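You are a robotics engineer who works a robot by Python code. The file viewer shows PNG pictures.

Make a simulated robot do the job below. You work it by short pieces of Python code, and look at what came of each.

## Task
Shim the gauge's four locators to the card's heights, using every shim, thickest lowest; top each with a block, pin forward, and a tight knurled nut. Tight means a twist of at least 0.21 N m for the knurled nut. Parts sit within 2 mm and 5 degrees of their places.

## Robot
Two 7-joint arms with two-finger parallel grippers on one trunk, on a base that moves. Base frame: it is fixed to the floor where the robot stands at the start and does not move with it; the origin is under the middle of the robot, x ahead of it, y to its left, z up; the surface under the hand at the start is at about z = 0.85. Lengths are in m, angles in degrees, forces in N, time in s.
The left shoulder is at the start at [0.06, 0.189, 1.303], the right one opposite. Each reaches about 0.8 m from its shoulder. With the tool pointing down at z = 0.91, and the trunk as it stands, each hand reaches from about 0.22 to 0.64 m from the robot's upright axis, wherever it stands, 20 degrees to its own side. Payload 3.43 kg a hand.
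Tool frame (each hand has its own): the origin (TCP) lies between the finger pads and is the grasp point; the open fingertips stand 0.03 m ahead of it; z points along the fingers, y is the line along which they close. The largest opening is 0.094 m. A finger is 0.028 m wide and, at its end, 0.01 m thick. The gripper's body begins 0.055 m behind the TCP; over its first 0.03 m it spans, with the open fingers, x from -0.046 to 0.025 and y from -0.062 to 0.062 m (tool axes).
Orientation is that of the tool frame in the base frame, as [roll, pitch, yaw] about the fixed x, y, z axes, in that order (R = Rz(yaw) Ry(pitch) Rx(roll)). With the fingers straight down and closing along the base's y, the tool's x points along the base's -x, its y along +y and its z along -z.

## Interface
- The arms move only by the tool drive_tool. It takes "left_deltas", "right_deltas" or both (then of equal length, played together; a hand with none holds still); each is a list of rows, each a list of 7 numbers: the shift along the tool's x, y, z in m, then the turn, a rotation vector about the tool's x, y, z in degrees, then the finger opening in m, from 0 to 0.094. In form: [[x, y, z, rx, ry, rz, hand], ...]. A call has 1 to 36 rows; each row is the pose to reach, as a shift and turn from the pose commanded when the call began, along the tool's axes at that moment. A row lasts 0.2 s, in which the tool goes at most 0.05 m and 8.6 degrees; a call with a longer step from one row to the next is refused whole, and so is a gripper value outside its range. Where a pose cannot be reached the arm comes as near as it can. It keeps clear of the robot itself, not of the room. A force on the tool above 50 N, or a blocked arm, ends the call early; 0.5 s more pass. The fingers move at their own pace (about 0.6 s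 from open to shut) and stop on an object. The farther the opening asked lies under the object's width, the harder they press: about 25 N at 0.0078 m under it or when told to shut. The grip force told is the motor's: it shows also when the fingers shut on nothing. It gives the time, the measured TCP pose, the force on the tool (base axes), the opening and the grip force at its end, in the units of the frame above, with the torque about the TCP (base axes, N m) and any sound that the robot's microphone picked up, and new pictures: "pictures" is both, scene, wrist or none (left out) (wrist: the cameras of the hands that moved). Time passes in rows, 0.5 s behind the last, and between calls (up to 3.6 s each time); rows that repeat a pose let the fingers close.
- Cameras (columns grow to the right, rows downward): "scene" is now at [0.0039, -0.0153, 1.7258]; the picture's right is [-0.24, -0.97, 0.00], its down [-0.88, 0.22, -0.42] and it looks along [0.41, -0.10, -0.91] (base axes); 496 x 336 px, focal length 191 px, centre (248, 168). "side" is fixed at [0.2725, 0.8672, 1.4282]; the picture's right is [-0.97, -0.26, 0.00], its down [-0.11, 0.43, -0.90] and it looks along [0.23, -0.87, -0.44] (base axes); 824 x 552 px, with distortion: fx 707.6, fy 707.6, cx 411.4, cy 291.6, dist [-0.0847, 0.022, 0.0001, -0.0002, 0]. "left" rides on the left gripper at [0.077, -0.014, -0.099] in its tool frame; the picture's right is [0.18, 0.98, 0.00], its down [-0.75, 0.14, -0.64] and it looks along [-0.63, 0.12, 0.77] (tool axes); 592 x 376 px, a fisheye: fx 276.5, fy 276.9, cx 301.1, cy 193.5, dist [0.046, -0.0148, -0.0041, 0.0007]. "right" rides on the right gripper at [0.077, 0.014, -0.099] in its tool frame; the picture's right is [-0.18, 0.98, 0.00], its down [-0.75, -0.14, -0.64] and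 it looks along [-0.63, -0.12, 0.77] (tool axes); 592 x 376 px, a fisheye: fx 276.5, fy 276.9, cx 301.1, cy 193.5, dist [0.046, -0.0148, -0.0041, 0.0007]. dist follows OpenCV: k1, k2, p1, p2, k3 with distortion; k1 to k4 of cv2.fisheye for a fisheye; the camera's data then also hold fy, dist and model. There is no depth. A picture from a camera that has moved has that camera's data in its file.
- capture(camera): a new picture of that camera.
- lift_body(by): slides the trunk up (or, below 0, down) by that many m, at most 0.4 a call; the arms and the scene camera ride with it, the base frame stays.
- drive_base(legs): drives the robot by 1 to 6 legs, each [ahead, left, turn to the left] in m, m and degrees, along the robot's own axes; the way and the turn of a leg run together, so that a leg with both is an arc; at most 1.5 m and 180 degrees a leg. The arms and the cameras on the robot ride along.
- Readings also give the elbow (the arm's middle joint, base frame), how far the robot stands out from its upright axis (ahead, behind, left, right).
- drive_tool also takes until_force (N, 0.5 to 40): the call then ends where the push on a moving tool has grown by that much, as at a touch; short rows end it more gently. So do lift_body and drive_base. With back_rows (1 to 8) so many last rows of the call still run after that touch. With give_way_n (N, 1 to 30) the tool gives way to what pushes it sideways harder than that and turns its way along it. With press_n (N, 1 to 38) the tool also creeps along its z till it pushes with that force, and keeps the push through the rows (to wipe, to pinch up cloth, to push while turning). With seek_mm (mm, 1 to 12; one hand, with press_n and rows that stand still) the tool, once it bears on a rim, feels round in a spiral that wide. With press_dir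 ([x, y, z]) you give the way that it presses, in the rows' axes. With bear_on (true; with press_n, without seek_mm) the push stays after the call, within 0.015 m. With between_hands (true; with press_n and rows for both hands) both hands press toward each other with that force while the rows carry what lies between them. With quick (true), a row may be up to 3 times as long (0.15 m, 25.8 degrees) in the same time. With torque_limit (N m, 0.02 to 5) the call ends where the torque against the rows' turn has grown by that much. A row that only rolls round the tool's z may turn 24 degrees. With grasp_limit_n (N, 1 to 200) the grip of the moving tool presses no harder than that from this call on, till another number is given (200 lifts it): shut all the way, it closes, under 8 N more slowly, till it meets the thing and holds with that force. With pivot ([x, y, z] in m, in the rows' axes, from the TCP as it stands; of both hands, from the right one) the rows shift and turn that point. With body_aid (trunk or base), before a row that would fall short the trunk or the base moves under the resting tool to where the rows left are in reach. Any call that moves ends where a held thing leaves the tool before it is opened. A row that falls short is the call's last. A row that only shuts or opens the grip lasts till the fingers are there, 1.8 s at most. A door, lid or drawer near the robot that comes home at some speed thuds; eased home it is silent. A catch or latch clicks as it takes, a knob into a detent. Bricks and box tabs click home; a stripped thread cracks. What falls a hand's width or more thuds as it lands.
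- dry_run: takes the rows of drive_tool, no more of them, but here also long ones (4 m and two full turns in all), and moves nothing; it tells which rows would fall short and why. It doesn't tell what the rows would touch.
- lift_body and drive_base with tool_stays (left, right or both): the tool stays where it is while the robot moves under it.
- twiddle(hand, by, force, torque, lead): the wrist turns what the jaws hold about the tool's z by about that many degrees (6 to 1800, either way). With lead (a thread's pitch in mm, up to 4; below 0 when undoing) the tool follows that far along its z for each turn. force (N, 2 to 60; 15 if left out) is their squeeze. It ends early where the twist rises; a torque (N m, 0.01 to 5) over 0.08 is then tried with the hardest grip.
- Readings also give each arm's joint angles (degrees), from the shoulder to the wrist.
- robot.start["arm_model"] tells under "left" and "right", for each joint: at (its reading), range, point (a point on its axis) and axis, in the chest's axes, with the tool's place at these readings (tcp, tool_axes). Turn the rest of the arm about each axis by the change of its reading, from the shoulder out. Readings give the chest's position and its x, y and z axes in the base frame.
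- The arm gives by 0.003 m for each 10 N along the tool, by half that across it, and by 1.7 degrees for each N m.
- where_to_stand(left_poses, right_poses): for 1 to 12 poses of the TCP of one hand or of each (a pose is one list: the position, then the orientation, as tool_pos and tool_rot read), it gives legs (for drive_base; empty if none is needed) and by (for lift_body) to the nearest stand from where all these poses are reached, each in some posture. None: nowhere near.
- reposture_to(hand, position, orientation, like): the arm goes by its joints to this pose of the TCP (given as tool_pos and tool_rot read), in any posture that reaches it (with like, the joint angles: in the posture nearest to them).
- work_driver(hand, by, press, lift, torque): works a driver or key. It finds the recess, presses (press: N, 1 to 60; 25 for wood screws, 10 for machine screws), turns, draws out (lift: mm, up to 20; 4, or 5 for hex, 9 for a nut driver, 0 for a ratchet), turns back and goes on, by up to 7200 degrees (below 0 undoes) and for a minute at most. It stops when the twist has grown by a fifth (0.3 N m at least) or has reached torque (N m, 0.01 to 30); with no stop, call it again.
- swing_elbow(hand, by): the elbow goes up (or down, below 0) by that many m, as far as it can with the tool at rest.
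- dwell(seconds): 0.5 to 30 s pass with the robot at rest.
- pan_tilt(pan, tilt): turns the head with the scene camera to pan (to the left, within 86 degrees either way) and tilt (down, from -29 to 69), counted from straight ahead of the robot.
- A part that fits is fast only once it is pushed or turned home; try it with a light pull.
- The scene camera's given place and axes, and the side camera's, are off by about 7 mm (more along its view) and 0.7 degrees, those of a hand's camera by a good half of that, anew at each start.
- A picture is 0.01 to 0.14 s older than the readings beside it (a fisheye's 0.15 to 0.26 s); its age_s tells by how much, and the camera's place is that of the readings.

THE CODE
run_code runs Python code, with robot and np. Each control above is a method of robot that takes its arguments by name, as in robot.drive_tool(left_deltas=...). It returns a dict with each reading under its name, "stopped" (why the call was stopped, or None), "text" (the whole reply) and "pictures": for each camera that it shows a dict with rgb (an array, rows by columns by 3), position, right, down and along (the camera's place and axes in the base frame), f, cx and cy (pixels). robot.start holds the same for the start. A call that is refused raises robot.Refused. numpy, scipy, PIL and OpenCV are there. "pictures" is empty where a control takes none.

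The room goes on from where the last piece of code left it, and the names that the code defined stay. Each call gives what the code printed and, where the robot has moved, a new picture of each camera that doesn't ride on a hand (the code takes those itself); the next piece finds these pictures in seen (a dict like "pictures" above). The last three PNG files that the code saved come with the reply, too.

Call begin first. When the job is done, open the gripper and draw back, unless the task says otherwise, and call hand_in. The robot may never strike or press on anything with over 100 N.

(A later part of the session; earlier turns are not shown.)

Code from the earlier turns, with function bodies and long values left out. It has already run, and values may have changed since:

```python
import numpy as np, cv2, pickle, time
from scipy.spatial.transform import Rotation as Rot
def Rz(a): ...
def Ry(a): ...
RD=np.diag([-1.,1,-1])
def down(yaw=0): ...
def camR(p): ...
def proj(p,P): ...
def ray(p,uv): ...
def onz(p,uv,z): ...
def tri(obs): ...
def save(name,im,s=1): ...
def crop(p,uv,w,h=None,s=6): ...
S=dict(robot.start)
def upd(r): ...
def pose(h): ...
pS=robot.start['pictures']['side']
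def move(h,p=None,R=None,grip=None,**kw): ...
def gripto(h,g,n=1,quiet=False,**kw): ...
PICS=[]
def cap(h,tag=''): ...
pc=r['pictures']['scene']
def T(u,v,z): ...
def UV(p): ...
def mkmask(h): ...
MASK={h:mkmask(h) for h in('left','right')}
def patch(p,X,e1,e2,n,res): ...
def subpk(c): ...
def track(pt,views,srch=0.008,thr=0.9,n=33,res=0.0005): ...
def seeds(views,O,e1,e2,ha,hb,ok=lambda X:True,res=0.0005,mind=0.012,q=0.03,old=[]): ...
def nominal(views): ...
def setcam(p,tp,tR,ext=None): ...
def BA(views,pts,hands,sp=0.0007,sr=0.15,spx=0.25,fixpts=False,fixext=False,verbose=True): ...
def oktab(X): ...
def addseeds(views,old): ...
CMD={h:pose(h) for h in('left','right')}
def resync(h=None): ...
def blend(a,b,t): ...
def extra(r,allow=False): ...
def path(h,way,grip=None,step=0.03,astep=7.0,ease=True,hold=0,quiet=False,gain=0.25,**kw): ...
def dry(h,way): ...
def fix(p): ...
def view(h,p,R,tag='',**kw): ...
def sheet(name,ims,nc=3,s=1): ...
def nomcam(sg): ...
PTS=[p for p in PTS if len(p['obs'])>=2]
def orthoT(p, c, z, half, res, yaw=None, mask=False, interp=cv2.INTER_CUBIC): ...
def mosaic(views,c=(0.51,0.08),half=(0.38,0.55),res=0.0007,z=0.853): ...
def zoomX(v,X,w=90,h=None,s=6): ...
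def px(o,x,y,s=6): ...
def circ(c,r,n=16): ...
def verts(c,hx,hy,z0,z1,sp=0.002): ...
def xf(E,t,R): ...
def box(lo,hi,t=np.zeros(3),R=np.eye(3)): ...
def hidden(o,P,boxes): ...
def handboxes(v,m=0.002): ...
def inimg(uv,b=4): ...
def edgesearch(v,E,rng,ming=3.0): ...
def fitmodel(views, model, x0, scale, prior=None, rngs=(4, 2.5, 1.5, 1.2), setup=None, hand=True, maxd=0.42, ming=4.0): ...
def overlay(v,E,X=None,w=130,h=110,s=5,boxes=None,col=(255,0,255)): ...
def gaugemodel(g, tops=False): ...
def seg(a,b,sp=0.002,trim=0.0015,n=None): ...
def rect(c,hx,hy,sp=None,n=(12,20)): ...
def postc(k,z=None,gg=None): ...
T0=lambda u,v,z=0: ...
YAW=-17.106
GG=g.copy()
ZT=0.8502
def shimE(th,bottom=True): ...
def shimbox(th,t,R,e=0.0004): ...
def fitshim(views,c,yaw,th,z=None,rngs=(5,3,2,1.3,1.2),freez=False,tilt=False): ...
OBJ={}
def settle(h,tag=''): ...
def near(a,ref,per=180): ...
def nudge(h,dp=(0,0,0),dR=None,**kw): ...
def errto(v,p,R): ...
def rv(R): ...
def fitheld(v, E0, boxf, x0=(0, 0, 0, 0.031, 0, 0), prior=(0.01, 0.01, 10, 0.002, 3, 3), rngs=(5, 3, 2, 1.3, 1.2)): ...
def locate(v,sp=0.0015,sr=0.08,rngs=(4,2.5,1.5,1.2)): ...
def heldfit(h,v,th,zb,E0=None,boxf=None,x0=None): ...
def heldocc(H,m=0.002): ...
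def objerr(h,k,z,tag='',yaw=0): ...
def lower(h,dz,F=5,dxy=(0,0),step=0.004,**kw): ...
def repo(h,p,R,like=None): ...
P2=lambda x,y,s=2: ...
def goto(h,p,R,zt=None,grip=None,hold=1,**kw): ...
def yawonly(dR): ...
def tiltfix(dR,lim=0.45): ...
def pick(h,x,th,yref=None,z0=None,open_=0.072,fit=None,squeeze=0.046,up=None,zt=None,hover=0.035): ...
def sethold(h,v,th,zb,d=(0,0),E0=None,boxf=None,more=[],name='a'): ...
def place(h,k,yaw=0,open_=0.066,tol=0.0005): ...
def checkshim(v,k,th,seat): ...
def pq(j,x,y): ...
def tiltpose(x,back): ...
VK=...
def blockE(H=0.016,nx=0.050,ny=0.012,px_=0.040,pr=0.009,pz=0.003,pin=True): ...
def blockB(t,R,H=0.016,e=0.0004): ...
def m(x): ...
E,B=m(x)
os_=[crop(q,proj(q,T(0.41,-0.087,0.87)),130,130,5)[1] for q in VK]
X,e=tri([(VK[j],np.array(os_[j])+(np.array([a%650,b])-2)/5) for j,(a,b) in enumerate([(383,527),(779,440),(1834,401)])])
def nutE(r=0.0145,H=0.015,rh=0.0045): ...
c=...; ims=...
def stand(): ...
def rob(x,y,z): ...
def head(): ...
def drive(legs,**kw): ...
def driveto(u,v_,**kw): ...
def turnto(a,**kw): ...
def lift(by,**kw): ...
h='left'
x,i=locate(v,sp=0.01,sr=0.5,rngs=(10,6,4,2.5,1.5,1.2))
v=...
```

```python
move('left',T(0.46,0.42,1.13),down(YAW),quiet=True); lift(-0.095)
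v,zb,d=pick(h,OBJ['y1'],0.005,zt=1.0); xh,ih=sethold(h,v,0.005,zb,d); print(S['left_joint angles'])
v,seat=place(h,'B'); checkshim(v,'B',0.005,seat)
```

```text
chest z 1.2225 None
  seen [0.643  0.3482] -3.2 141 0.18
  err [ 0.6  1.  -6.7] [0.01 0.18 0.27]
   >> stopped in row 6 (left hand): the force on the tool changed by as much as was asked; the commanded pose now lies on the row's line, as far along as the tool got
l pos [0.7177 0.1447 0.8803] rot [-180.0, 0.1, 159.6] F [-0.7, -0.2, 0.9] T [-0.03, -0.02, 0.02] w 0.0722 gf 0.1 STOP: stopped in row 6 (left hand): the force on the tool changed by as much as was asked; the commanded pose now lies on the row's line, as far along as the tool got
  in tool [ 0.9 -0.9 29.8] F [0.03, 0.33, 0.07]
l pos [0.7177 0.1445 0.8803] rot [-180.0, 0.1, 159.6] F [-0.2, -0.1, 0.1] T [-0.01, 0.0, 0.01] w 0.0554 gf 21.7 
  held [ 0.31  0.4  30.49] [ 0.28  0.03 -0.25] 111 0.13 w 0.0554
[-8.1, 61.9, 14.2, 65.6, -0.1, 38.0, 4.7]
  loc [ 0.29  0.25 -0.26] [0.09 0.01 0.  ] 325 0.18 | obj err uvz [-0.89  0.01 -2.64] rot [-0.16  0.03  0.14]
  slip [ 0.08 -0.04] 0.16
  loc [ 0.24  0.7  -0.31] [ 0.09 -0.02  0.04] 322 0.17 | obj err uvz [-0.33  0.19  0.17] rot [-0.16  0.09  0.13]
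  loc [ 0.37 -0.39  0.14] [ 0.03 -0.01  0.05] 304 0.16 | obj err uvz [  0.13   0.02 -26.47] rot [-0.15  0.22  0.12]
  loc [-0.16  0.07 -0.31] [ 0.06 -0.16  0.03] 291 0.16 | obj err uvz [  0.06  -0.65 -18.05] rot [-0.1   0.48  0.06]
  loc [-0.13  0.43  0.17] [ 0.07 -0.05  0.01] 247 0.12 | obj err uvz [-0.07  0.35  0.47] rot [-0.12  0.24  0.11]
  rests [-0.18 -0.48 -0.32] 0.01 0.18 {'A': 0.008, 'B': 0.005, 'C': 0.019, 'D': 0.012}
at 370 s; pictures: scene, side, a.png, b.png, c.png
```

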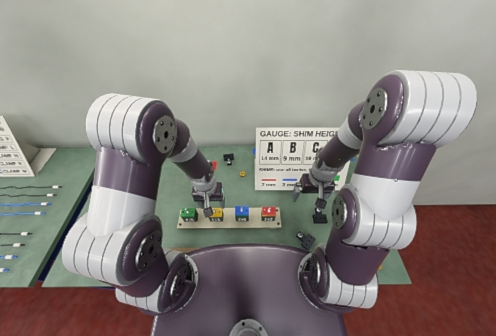

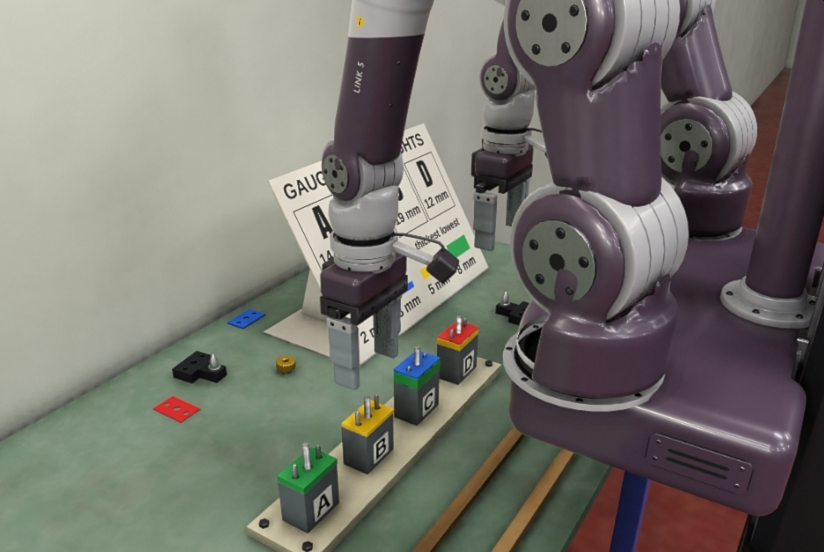

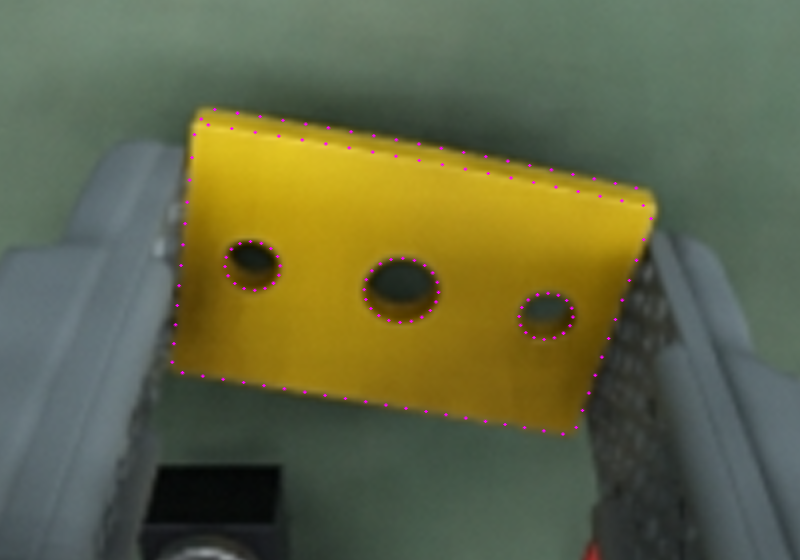

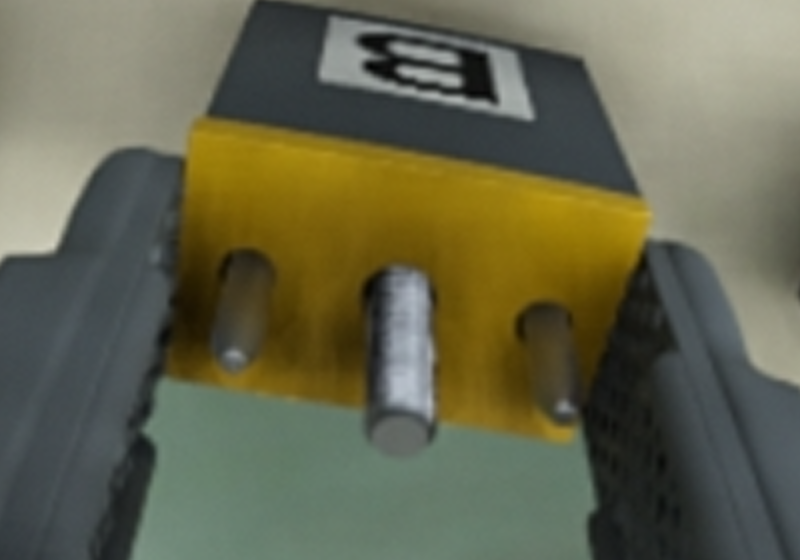

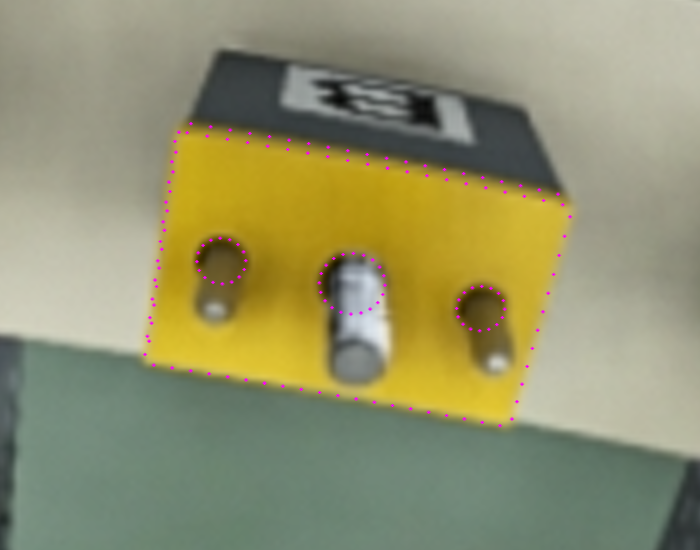

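```python
TIP=np.array([0.014,0,0.03])
R=Rz(YAW)@Ry(-25)@RD
c=T(0.698,0.412,ZT+0.002)
p=c-R@TIP
path(h,[(T(0.55,0.41,1.02),R,0.03),(p+[0,0,0.04],R)],hold=1)
v=settle(h); x,i=fitshim([v],c,YAW+90,0.002,rngs=(8,5,3,2,1.3,1.2)); print(UV([x[0],x[1],0]),x[2]-YAW,i['n'],i['med'])
save('a',v['rgb'],2)
gripto(h,0.004,n=2)
c=np.array([x[0],x[1],ZT+0.002])+T(-0.009,0,0); dp,dR=errto(v,c-R@TIP+[0,0,0.005],R); nudge(h,dp,dR,until_force=5,step=0.01,ease=False,quiet=False)
r=lower(h,0.009,F=3,step=0.001); v=settle(h); print('tip',UV(v['etp']+v['etR']@TIP))
def drag(h,d,F=5,step=0.006,**kw):
    p,R=CMD[h]
    return move(h,p+np.asarray(d),R,step=step,press_n=F,press_dir=[float(a) for a in R.T@[0,0,-1.]],**kw)
if r['stopped']:
    drag(h,[0,0,0],hold=2); r=drag(h,T(-0.04,0,0)); v=settle(h); save('b',v['rgb'],2)
```

```text
l pos [0.7887 0.1882 0.9234] rot [-179.9, 25.1, 162.9] F [-0.3, -0.1, 0.2] T [0.01, 0.03, 0.01] w 0.0304 gf 0.0 
[0.6983 0.4117 0.    ] 90.14444145848671 116 0.14575782970442216
l pos [0.7887 0.1882 0.9234] rot [180.0, 25.1, 162.9] F [0.1, 0.1, 0.6] T [0.03, 0.02, -0.02] w 0.0047 gf 0.1 
l pos [0.7788 0.1922 0.8913] rot [-179.7, 24.9, 162.9] F [0.2, 0.6, -0.5] T [0.0, 0.02, -0.02] w 0.0047 gf 0.1 
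   >> stopped in row 8 (left hand): the force on the tool changed by as much as was asked; the commanded pose now lies on the row's line, as far along as the tool got
l pos [0.7809 0.1896 0.8844] rot [-179.8, 24.9, 162.9] F [-0.2, 0.2, -0.3] T [0.02, -0.01, 0.02] w 0.0047 gf 0.0 STOP: stopped in row 8 (left hand): the force on the tool changed by as much as was asked; the commanded pose now lies on the row's line, as far along as the tool got
tip [0.6887 0.4111 0.8517]
l pos [0.7794 0.1903 0.884 ] rot [-179.8, 25.0, 162.9] F [-1.1, 0.8, 7.1] T [0.05, 0.07, 0.09] w 0.0047 gf 0.1 
l pos [0.7411 0.2012 0.8854] rot [-179.9, 25.2, 162.9] F [1.6, 0.5, 3.9] T [-0.01, -0.02, 0.0] w 0.0047 gf 0.0
at 383 s; pictures: scene, side, a.png, b.png
```

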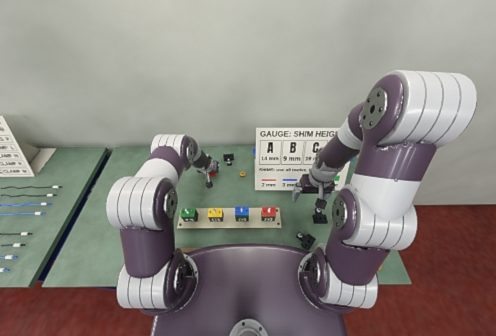

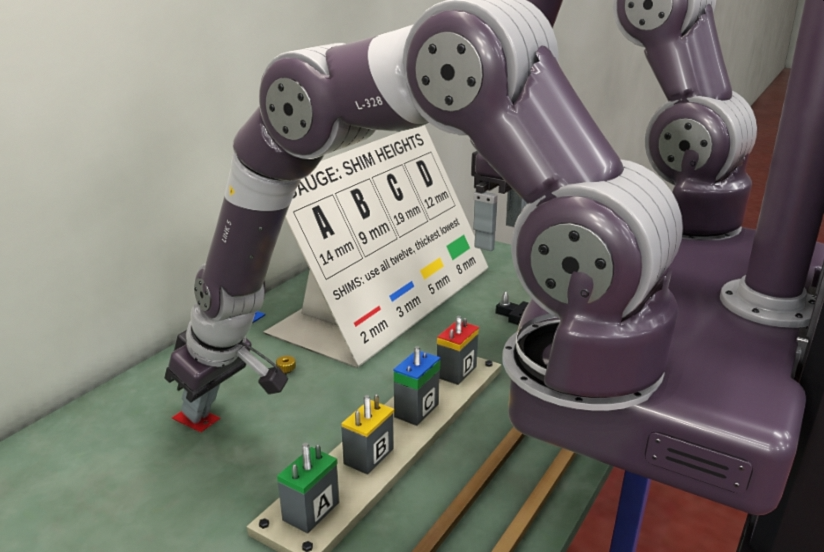

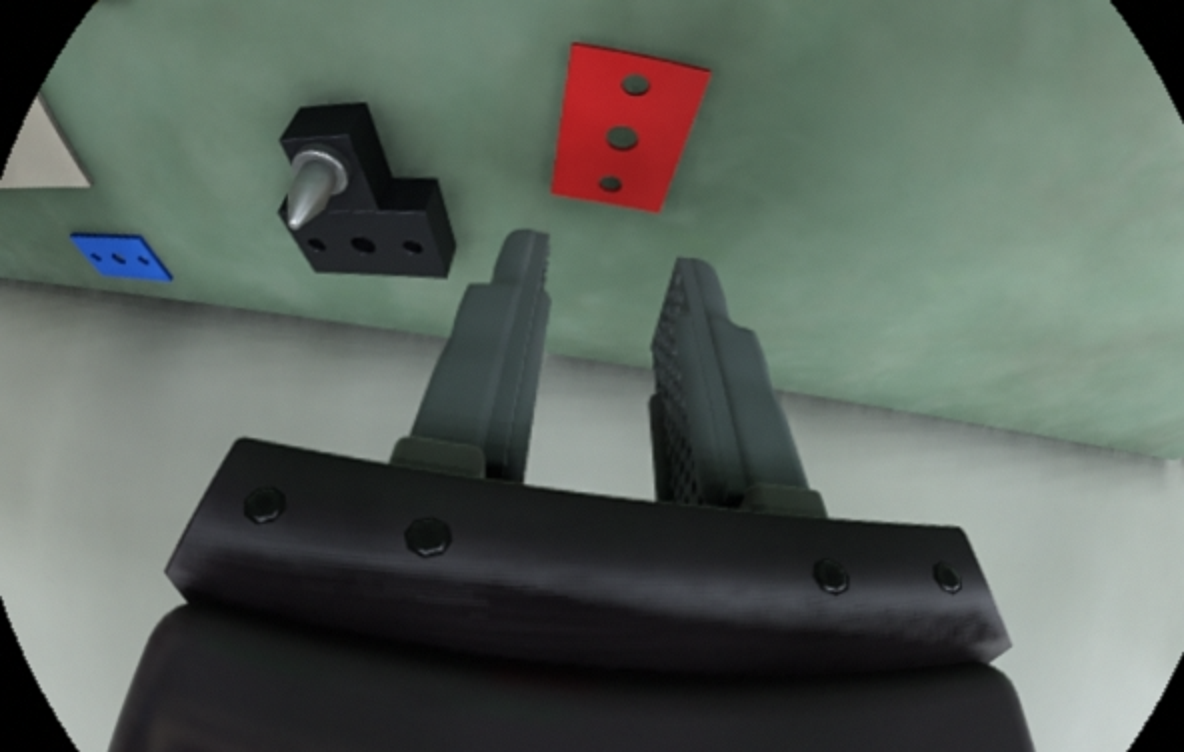

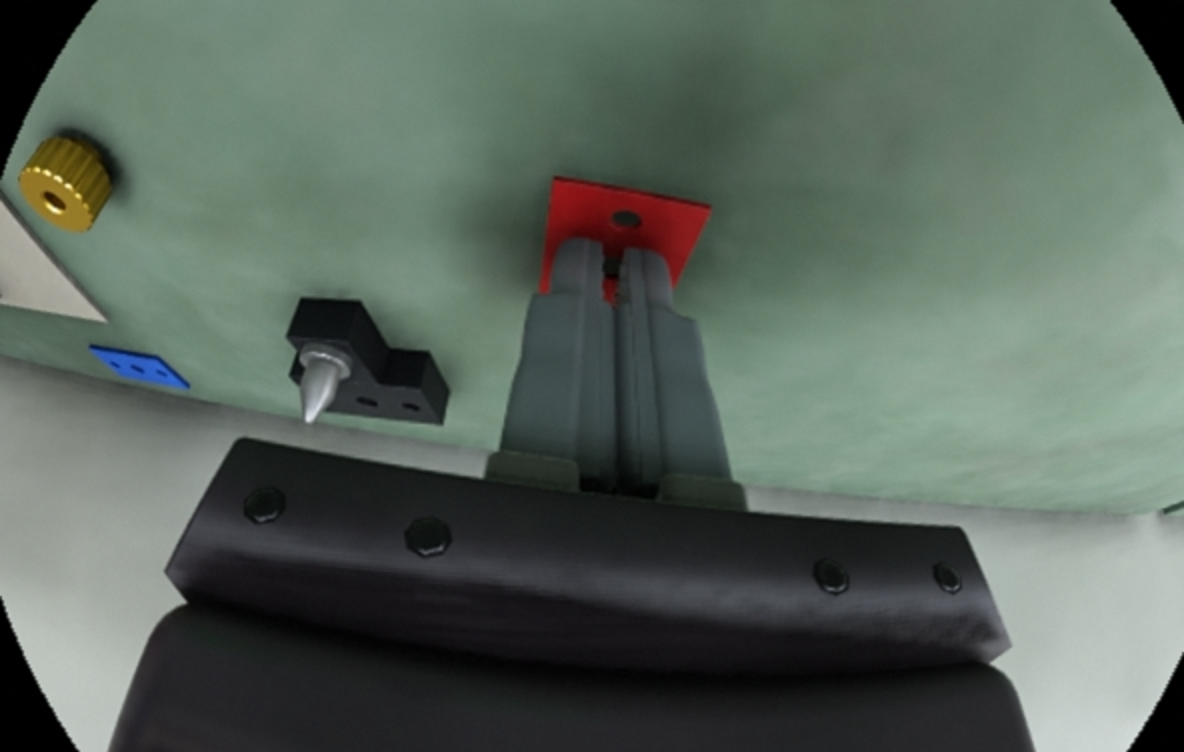

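```python
r=drag(h,T(-0.04,0,0)); nudge(h,[0,0,0.06],step=0.02)
c=T(0.618,0.412,ZT)
move(h,c+[0,0,0.11],down(YAW),grip=0.072,quiet=True)
v,zb,d=pick(h,np.r_[c[:2],YAW-90,ZT,0,0],0.002,yref=YAW-80,zt=0.96); xh,ih=sethold(h,v,0.002,zb,d); print(S['left_joint angles'])
if ih['med']<0.4 and S['left_gripper_width']>0.053:
    path(h,[(T(0.58,0.40,1.0),None),(T(0.52,0.38,1.04),down(YAW))],quiet=True)
    v,seat=place(h,'B'); checkshim(v,'B',0.002,seat)
```

```text
l pos [0.7032 0.212  0.8858] rot [-179.9, 25.2, 162.9] F [1.6, 0.0, 3.8] T [0.0, -0.07, -0.03] w 0.0047 gf 0.1 
  seen [0.6214 0.4128] -89.7 116 0.18
  err [ 0.2  1.8 -5.8] [-0.02 -0.17  0.05]
   >> stopped in row 5 (left hand): the force on the tool changed by as much as was asked; the commanded pose now lies on the row's line, as far along as the tool got
l pos [0.7159 0.2114 0.8809] rot [-179.9, 0.1, 73.3] F [-0.5, 0.3, 0.5] T [0.0, -0.01, 0.01] w 0.0721 gf 0.0 STOP: stopped in row 5 (left hand): the force on the tool changed by as much as was asked; the commanded pose now lies on the row's line, as far along as the tool got
  in tool [-1.  -0.3 30.2] F [-0.06, -0.5, 0.17]
l pos [0.7153 0.2123 0.8816] rot [-179.8, 0.1, 73.3] F [0.2, -0.8, 0.0] T [-0.01, 0.01, 0.0] w 0.0551 gf 22.1 
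  held [-0.76  0.2  30.09] [-0.04  0.02 -0.12] 91 0.36 w 0.0551
[-0.8, 58.7, 13.3, 75.9, 0.1, 32.2, -88.9]
  loc [-0.04 -0.12  0.05] [ 0.06 -0.03  0.03] 299 0.15 | obj err uvz [ 1.05  0.9  -4.9 ] rot [-0.13  0.06 -0.04]
  slip [-0.19 -0.01] 0.31
  loc [-0.49  0.25 -0.07] [ 0.06 -0.04  0.02] 296 0.17 | obj err uvz [-0.83 -0.16  0.25] rot [-0.12  0.08 -0.04]
  loc [-0.83  0.64 -0.67] [ 0.06 -0.02  0.  ] 293 0.17 | obj err uvz [-0.06  0.4   0.81] rot [-0.15  0.04 -0.04]
  loc [0.3  0.16 0.12] [ 0.07 -0.04 -0.01] 285 0.16 | obj err uvz [  0.12  -0.56 -21.48] rot [-0.13  0.03 -0.05]
  loc [-0.15  0.09  0.09] [ 0.04 -0.02  0.05] 273 0.16 | obj err uvz [ -0.28   0.26 -12.68] rot [-0.16 -0.05 -0.03]
  loc [-0.16  0.08 -0.24] [ 0.1  -0.02  0.01] 261 0.13 | obj err uvz [0.64 0.57 0.66] rot [-0.1   0.06 -0.05]
  rests [-0.32 -0.47 -0.27] 0.13 0.18 {'A': 0.008, 'B': 0.007, 'C': 0.019, 'D': 0.012}
at 418 s; pictures: scene, side, a.png, b.png, c.png
```

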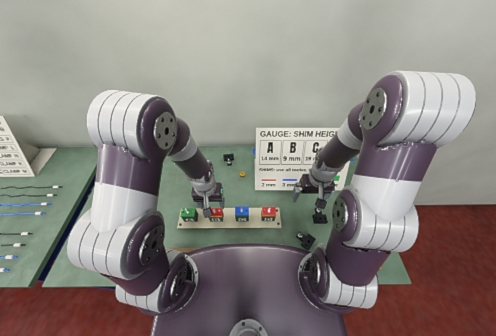

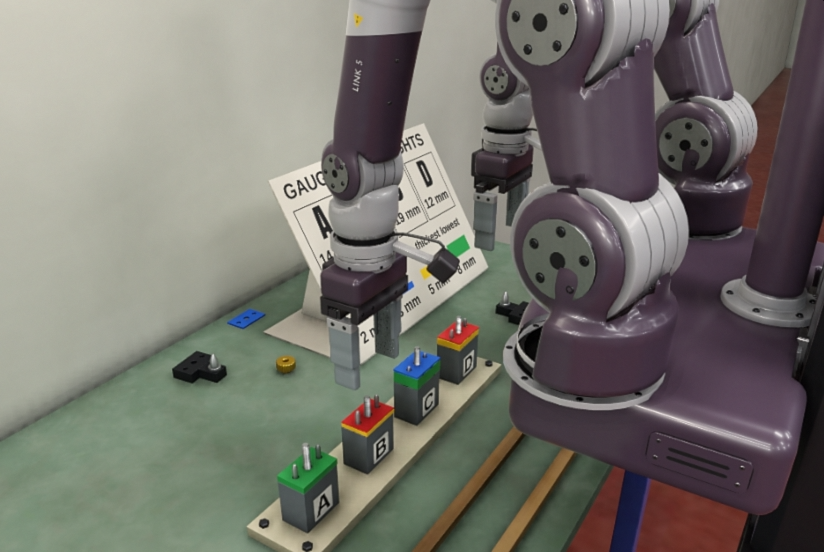

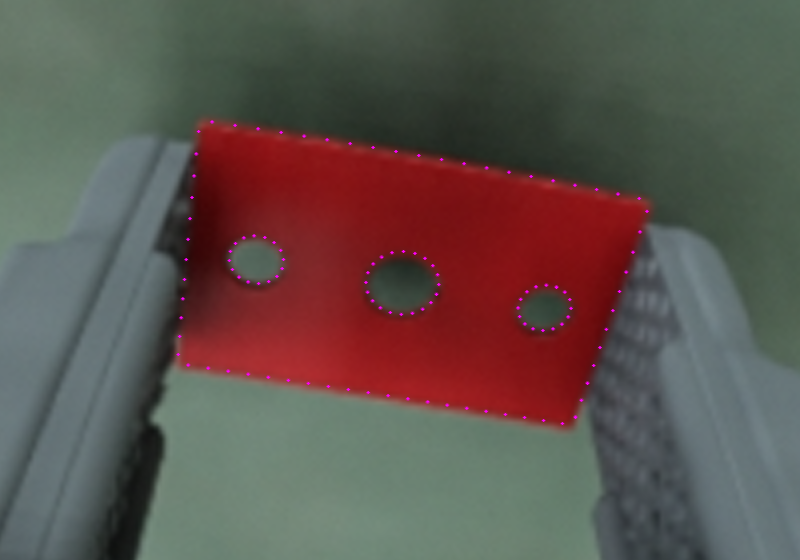

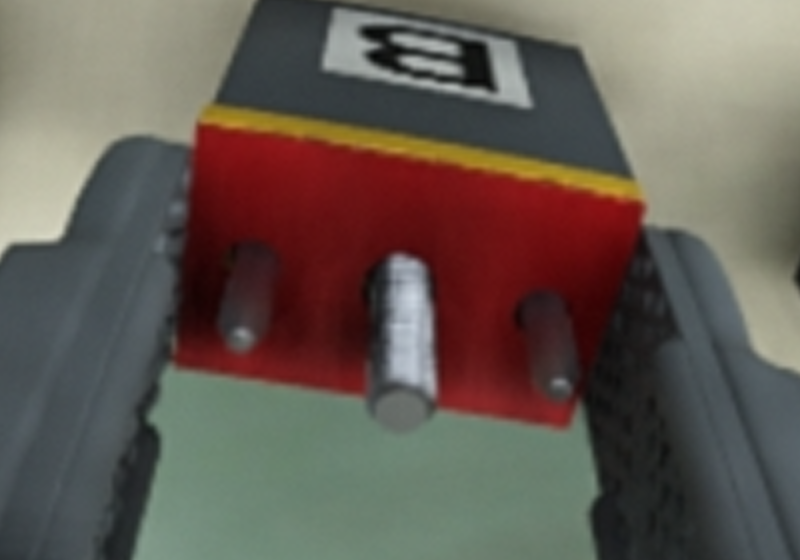

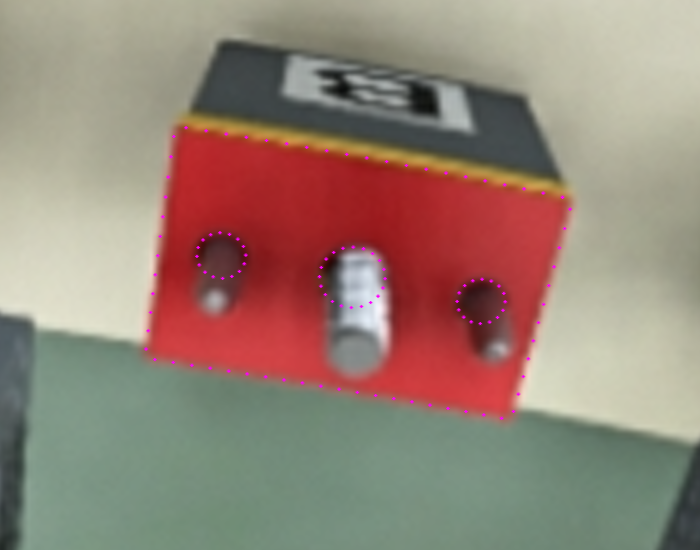

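```python
BK=np.array([0.0162,0.050,0.0118,0.0385,0.009,0.0035])
KE=blockE(*BK)
def blockB(t,R,H=0.0162,e=0.0004):
    return [shimbox(H,t,R),box([0.01,-0.012+e,-0.001],[0.05-e,0.012-e,H-e],t,R),box([0.0325,-0.006,H+0.004],[0.0445,0.006,0.041],t,R)]
def fitblock(views,c,yaw,z=None,rngs=(8,5,3,2,1.3,1.2),freez=False):
    z=ZT if z is None else z
    def m(x):
        R=Rz(x[2]); t=np.array([x[0],x[1],x[3]]); return xf(KE,t,R),blockB(t,R)
    x,i=fitmodel(views,m,[c[0],c[1],yaw,z],[1e-3,1e-3,.3,1e-3],prior=[.02,.02,30,0.01 if freez else 1e-5],rngs=rngs,ming=3)
    i['E'],i['B']=m(x); return np.r_[x,0,0],i
VB=[view(h,T(0.68,0.36,1.0),Rz(YAW)@Ry(-15)@RD,grip=0.074),view(h,T(0.70,0.33,1.0),Rz(YAW-60)@Ry(-22)@RD)]
x,i=fitblock(VB,T(0.755,0.328,0),YAW+187); OBJ['k4']=x; print(UV([x[0],x[1],0]),x[2]-YAW,i['med'])
x2,i2=fitshim(VB,T(0.795,0.171,0),YAW,0.003,rngs=(8,5,3,2,1.3,1.2)); OBJ['b2']=x2; print(UV([x2[0],x2[1],0]),x2[2]-YAW,i2['med'])
save('a',overlay(VB[0],np.vstack([i['E'],i2['E']]),VB[0]['position']+VB[0]['along'],592,376,2))
save('b',overlay(VB[1],np.vstack([i['E'],i2['E']]),VB[1]['position']+VB[1]['along'],592,376,2))
print(S['left_joint angles'])
```

```text
137 aim [0.7558 0.1441 1.    ] err [ 1.  -0.3  1. ] rot [0.16 0.18 0.11]
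138 aim [0.7661 0.1095 1.    ] err [ 0.3 -0.3  0.1] rot [-0.23  0.09 -0.09]
[0.7484 0.3312 0.    ] 188.0668340263293 0.33983470596609544
[0.7971 0.1709 0.    ] 1.5463068462844358 0.2823867037610015
[-2.6, 52.8, 15.9, 63.2, 30.0, 39.8, -79.5]
at 424 s; pictures: scene, side, a.png, b.png
```

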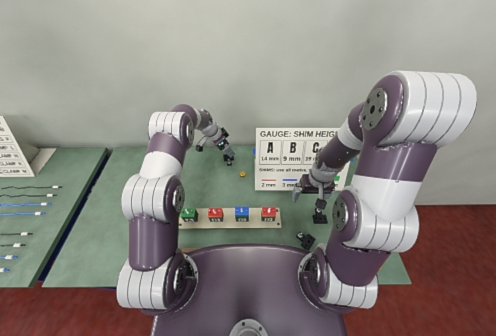

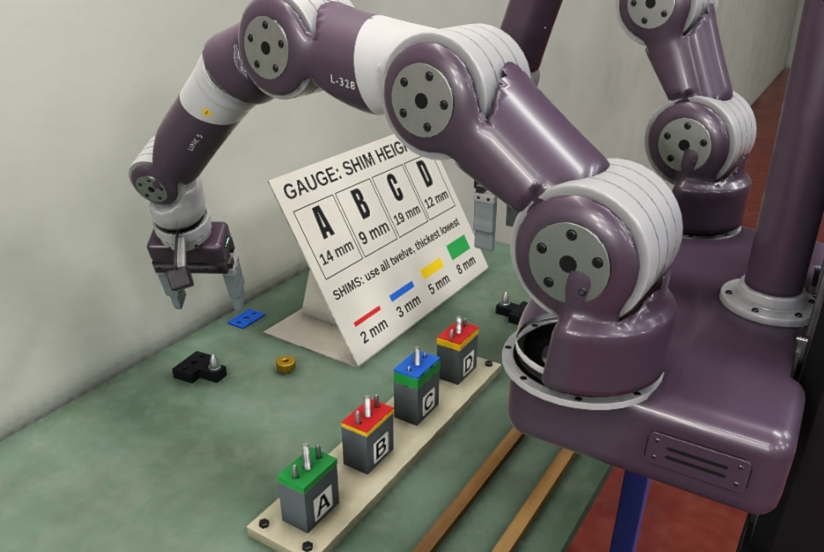

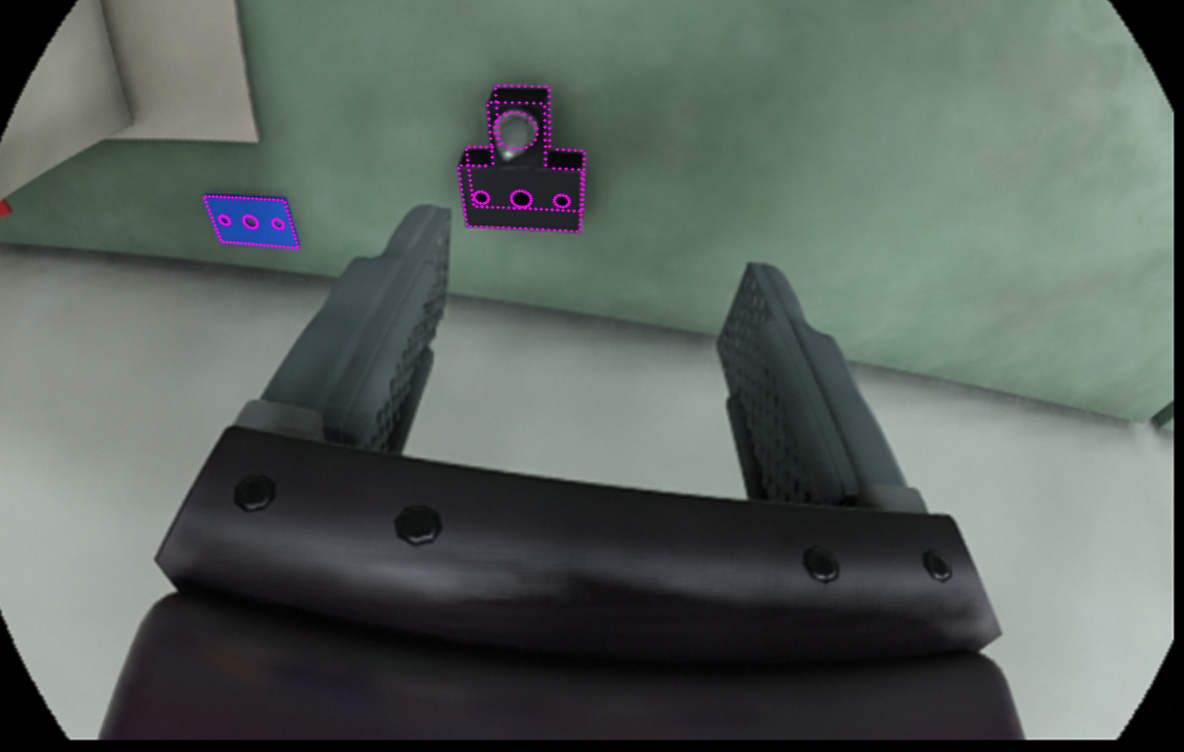

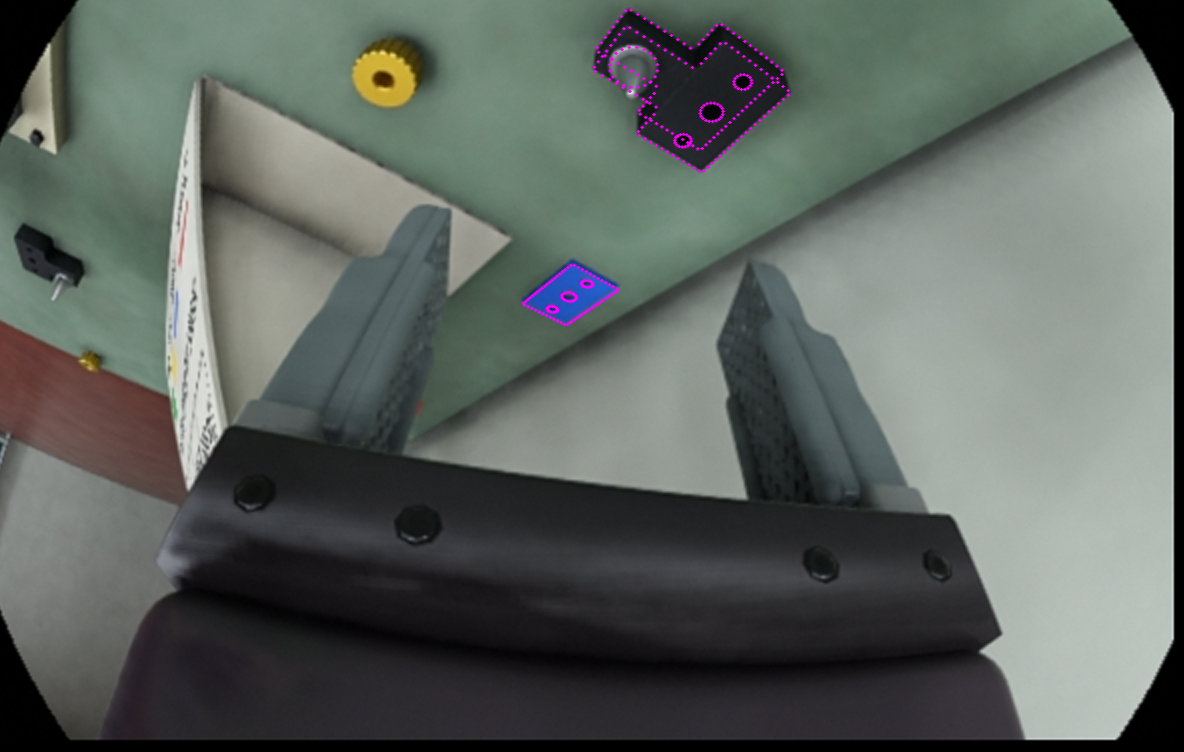

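```python
x=OBJ['k4']; R=Rz(x[2]-180)@Ry(-20)@RD
def tipat(c,R,loc=np.array([0,0,0.03])): return np.asarray(c)-R@loc
c=np.array([x[0],x[1],ZT+0.0075])-Rz(x[2]-180)@np.array([-0.001,0,0])
path(h,[(T(0.68,0.35,1.0),R),(tipat(c+[0,0,0.07],R),R),(tipat(c+[0,0,0.03],R),R)],hold=1); print(S['left_joint angles'])
v=settle(h); x,i=fitblock([v],x,x[2],rngs=(5,3,2,1.3,1.2)); print(UV([x[0],x[1],0]),x[2]-YAW,i['med'])
save('a',overlay(v,i['E'],None,240,180,4,i['B']))
c=np.array([x[0],x[1],ZT+0.0075]); dp,dR=errto(v,tipat(c,R),R); r=nudge(h,dp,dR,until_force=5,step=0.005,ease=False,quiet=False)
if not r['stopped'] and not r['short']:
    gripto(h,0.045,n=2); zg=CMD[h][0][2]
    nudge(h,[0,0,0.03],step=0.01); v=settle(h); save('b',v['rgb'],2); print(S['left_mean force'])
```

```text
l pos [0.8042 0.0958 0.9159] rot [-179.9, 20.2, 171.1] F [0.5, -0.1, 0.0] T [-0.01, 0.04, 0.02] w 0.074 gf 0.1 
[-11.0, 69.4, 10.4, 54.7, -13.8, 27.0, 30.3]
[0.7486 0.3305 0.    ] 187.96961703415317 0.26660718531234223
l pos [0.8029 0.0977 0.8858] rot [-179.9, 19.9, 170.6] F [0.5, 0.4, -0.9] T [-0.02, 0.0, 0.01] w 0.074 gf 0.1 
l pos [0.8027 0.0974 0.8858] rot [-179.9, 19.8, 170.6] F [-1.0, 0.8, 0.2] T [0.0, -0.13, 0.01] w 0.0558 gf 25.3 
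[-0.19, -0.08, -3.57]
at 434 s; pictures: scene, side, a.png, b.png
```

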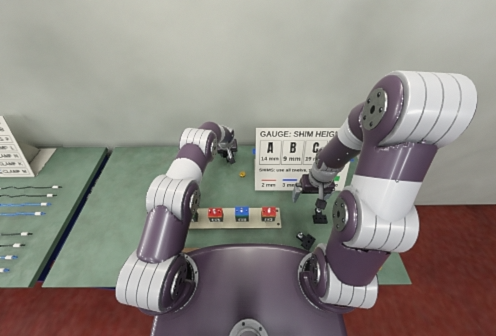

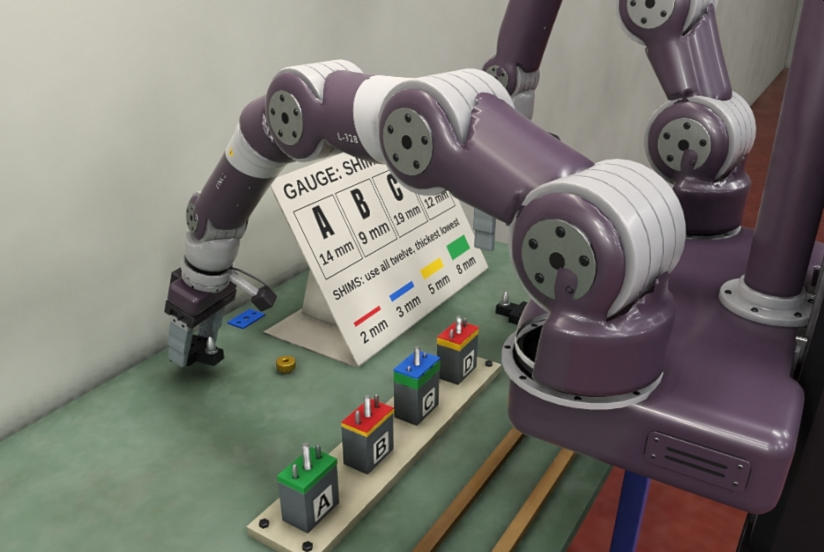

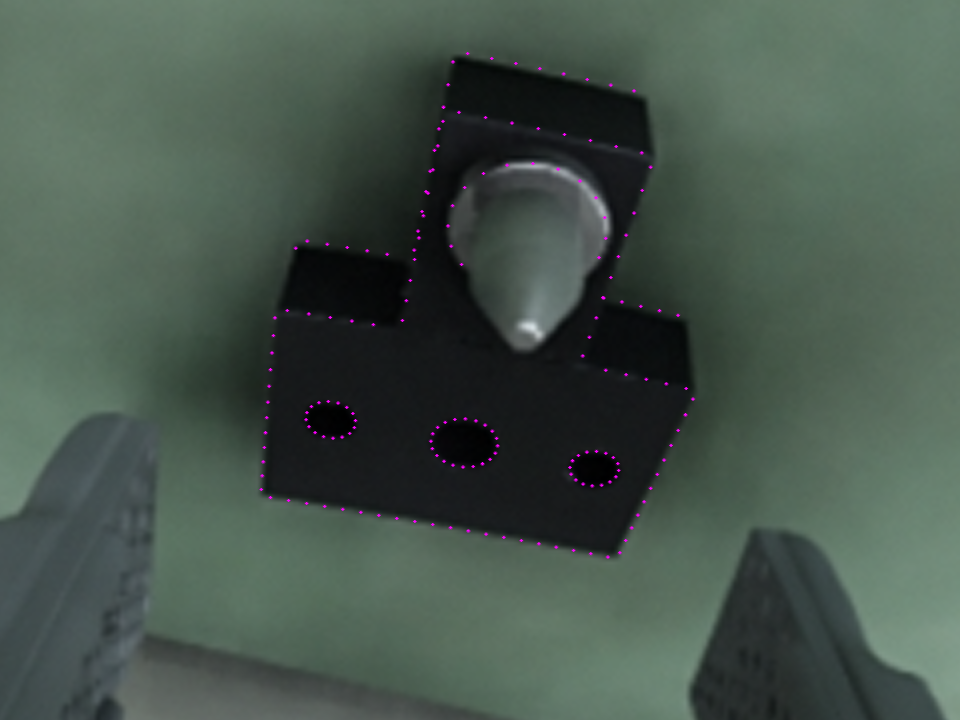

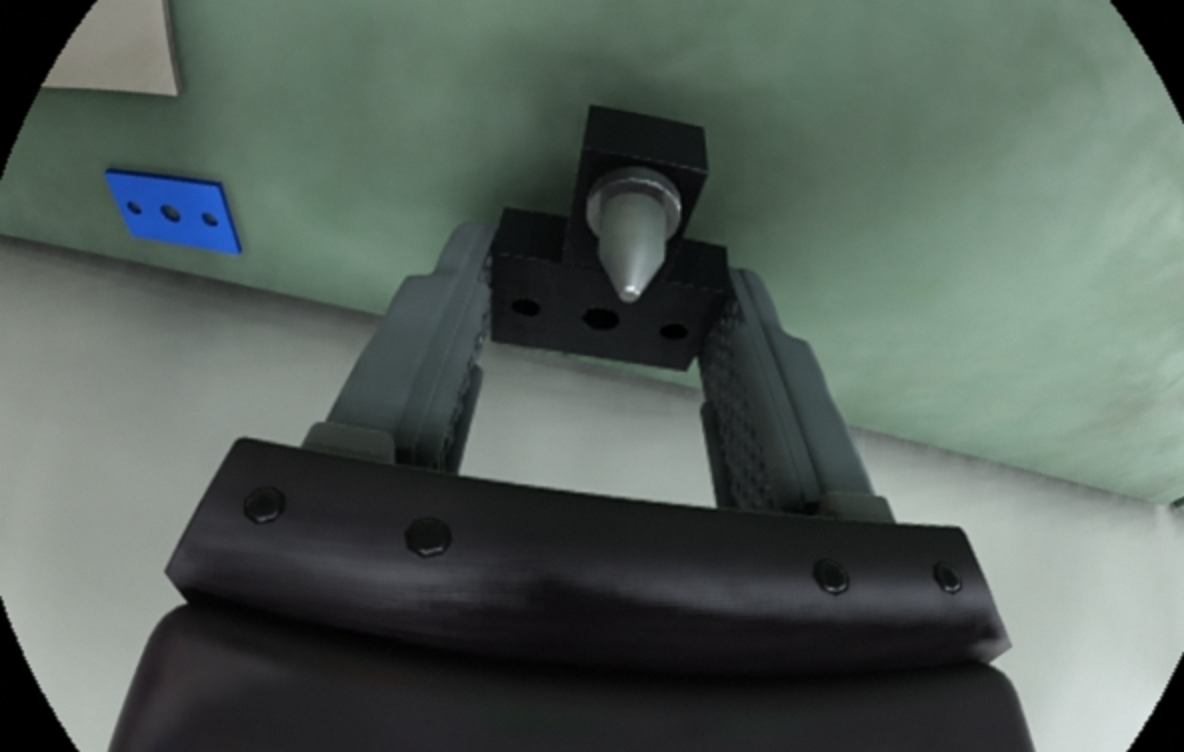

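```python
R=Rz(YAW)@Ry(-20)@RD; c=T(0.60,0.56,ZT+0.0075)
path(h,[(tipat(T(0.68,0.40,ZT+0.05),CMD[h][1]),None),(tipat(c+[0,0,0.04],R),R),(tipat(c+[0,0,0.008],R),R)],hold=1,step=0.02)
r=lower(h,0.014,F=4,step=0.002); gripto(h,0.074,n=2); nudge(h,[0,0,0.07],step=0.02)
v=settle(h); x,i=fitblock([v],c,YAW+180); OBJ['k4']=x; print(UV([x[0],x[1],0]),x[2]-YAW,i['med'])
# arm model + clearance check
AM=robot.start['arm_model']
def fk(h,q):
    m=AM[h]; P=np.array(m['point'],float); A=np.array(m['axis'],float); tcp=np.array(m['tcp'],float); Rt=np.array(m['tool_axes'],float).T
    for j in range(7):
        Q=Rot.from_rotvec(A[j]/np.linalg.norm(A[j])*np.radians(q[j]-m['at'][j])).as_matrix()
        tcp=P[j]+Q@(tcp-P[j]); Rt=Q@Rt; P[j+1:]=P[j]+(P[j+1:]-P[j])@Q.T; A[j+1:]=A[j+1:]@Q.T
    C=np.array(S['chest axes'],float).T; c0=np.array(S['chest position'])
    return c0+P@C.T,A@C.T,c0+C@tcp,C@Rt
P_,A_,t_,R_=fk(h,S['left_joint angles']); print(t_,pose(h)[0],rv(R_@pose(h)[1].T))
# card in table frame
cd=np.array([UV(p['X']) for p in PTS if abs(p['e1'][2])>1e-6 and len(p['obs'])>=4])
A=np.c_[np.ones(len(cd)),cd[:,1],cd[:,2]-0.85]; KC=np.linalg.lstsq(A,cd[:,0],rcond=None)[0]; print('card u=',KC)
v21=PICS[21]
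for n,uv in dict(red=(868,436),cardbr=(997,118),cardback=(768,346),wallcorner=(505,385),wall2=(930,490),strut=(885,385)).items(): print(n,UV(onz(v21,P2(*uv,2.5),0.851)))
for n,uv in dict(cardback=(258,141),strutA=(133,124),strutB=(103,141),wall=(20,246),wall2=(560,305)).items(): print(n,UV(onz(VB[0],P2(*uv)+[5.1,5.5],0.851)))
print('top left',[UV(a) if j==0 else a for j,a in enumerate(tri([(pS,np.array([269.5,180.])),(pc,np.array([622/3-.33,494/3-.33]))]))])
d=ray(pS,np.array([269.5,180.])); o=UV(pS['position']); d=UV(d); t=(0.199-o[1])/d[1]; print(o+t*d)
```

```text
l pos [0.7284 0.3611 0.8923] rot [-179.9, 20.0, 162.7] F [0.2, 0.3, -3.6] T [-0.01, 0.01, 0.01] w 0.0558 gf 25.2 
   >> stopped in row 5 (left hand): the force on the tool changed by as much as was asked; the commanded pose now lies on the row's line, as far along as the tool got
l pos [0.7296 0.3628 0.8859] rot [-179.8, 20.0, 162.7] F [0.4, 0.5, -2.5] T [-0.01, -0.01, -0.02] w 0.0558 gf 25.2 STOP: stopped in row 5 (left hand): the force on the tool changed by as much as was asked; the commanded pose now lies on the row's line, as far along as the tool got
l pos [0.729  0.3615 0.8864] rot [-179.8, 19.9, 162.7] F [-0.7, 0.3, 0.2] T [0.0, 0.0, 0.01] w 0.0738 gf 0.0 
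[0.6018 0.5605 0.    ] 179.98125696195407 0.21426277424375795
[0.7288 0.3625 0.9573] [0.7304 0.3602 0.9557] [ 0.1259 -0.1097  0.0985]
card u= [0.5422 0.0168 0.5727]
red [ 0.7911 -0.1013  0.851 ]
cardbr [ 0.5444 -0.2225  0.851 ]
cardback [ 0.7368 -0.2263  0.851 ]
wallcorner [ 0.8427 -0.3621  0.851 ]
wall2 [0.8367 0.0103 0.851 ]
strut [ 0.7346 -0.1328  0.851 ]
cardback [0.7411 0.1897 0.851 ]
strutA [0.7309 0.1052 0.851 ]
strutB [0.7419 0.0743 0.851 ]
wall [ 0.8404 -0.0889  0.851 ]
wall2 [0.8331 0.3602 0.851 ]
top left [array([0.6845, 0.1936, 1.124 ]), [array([2.45, 2.48]), array([-0.3 , -0.98])]]
[0.6837 0.199  1.1292]
at 444 s; pictures: scene, side
```

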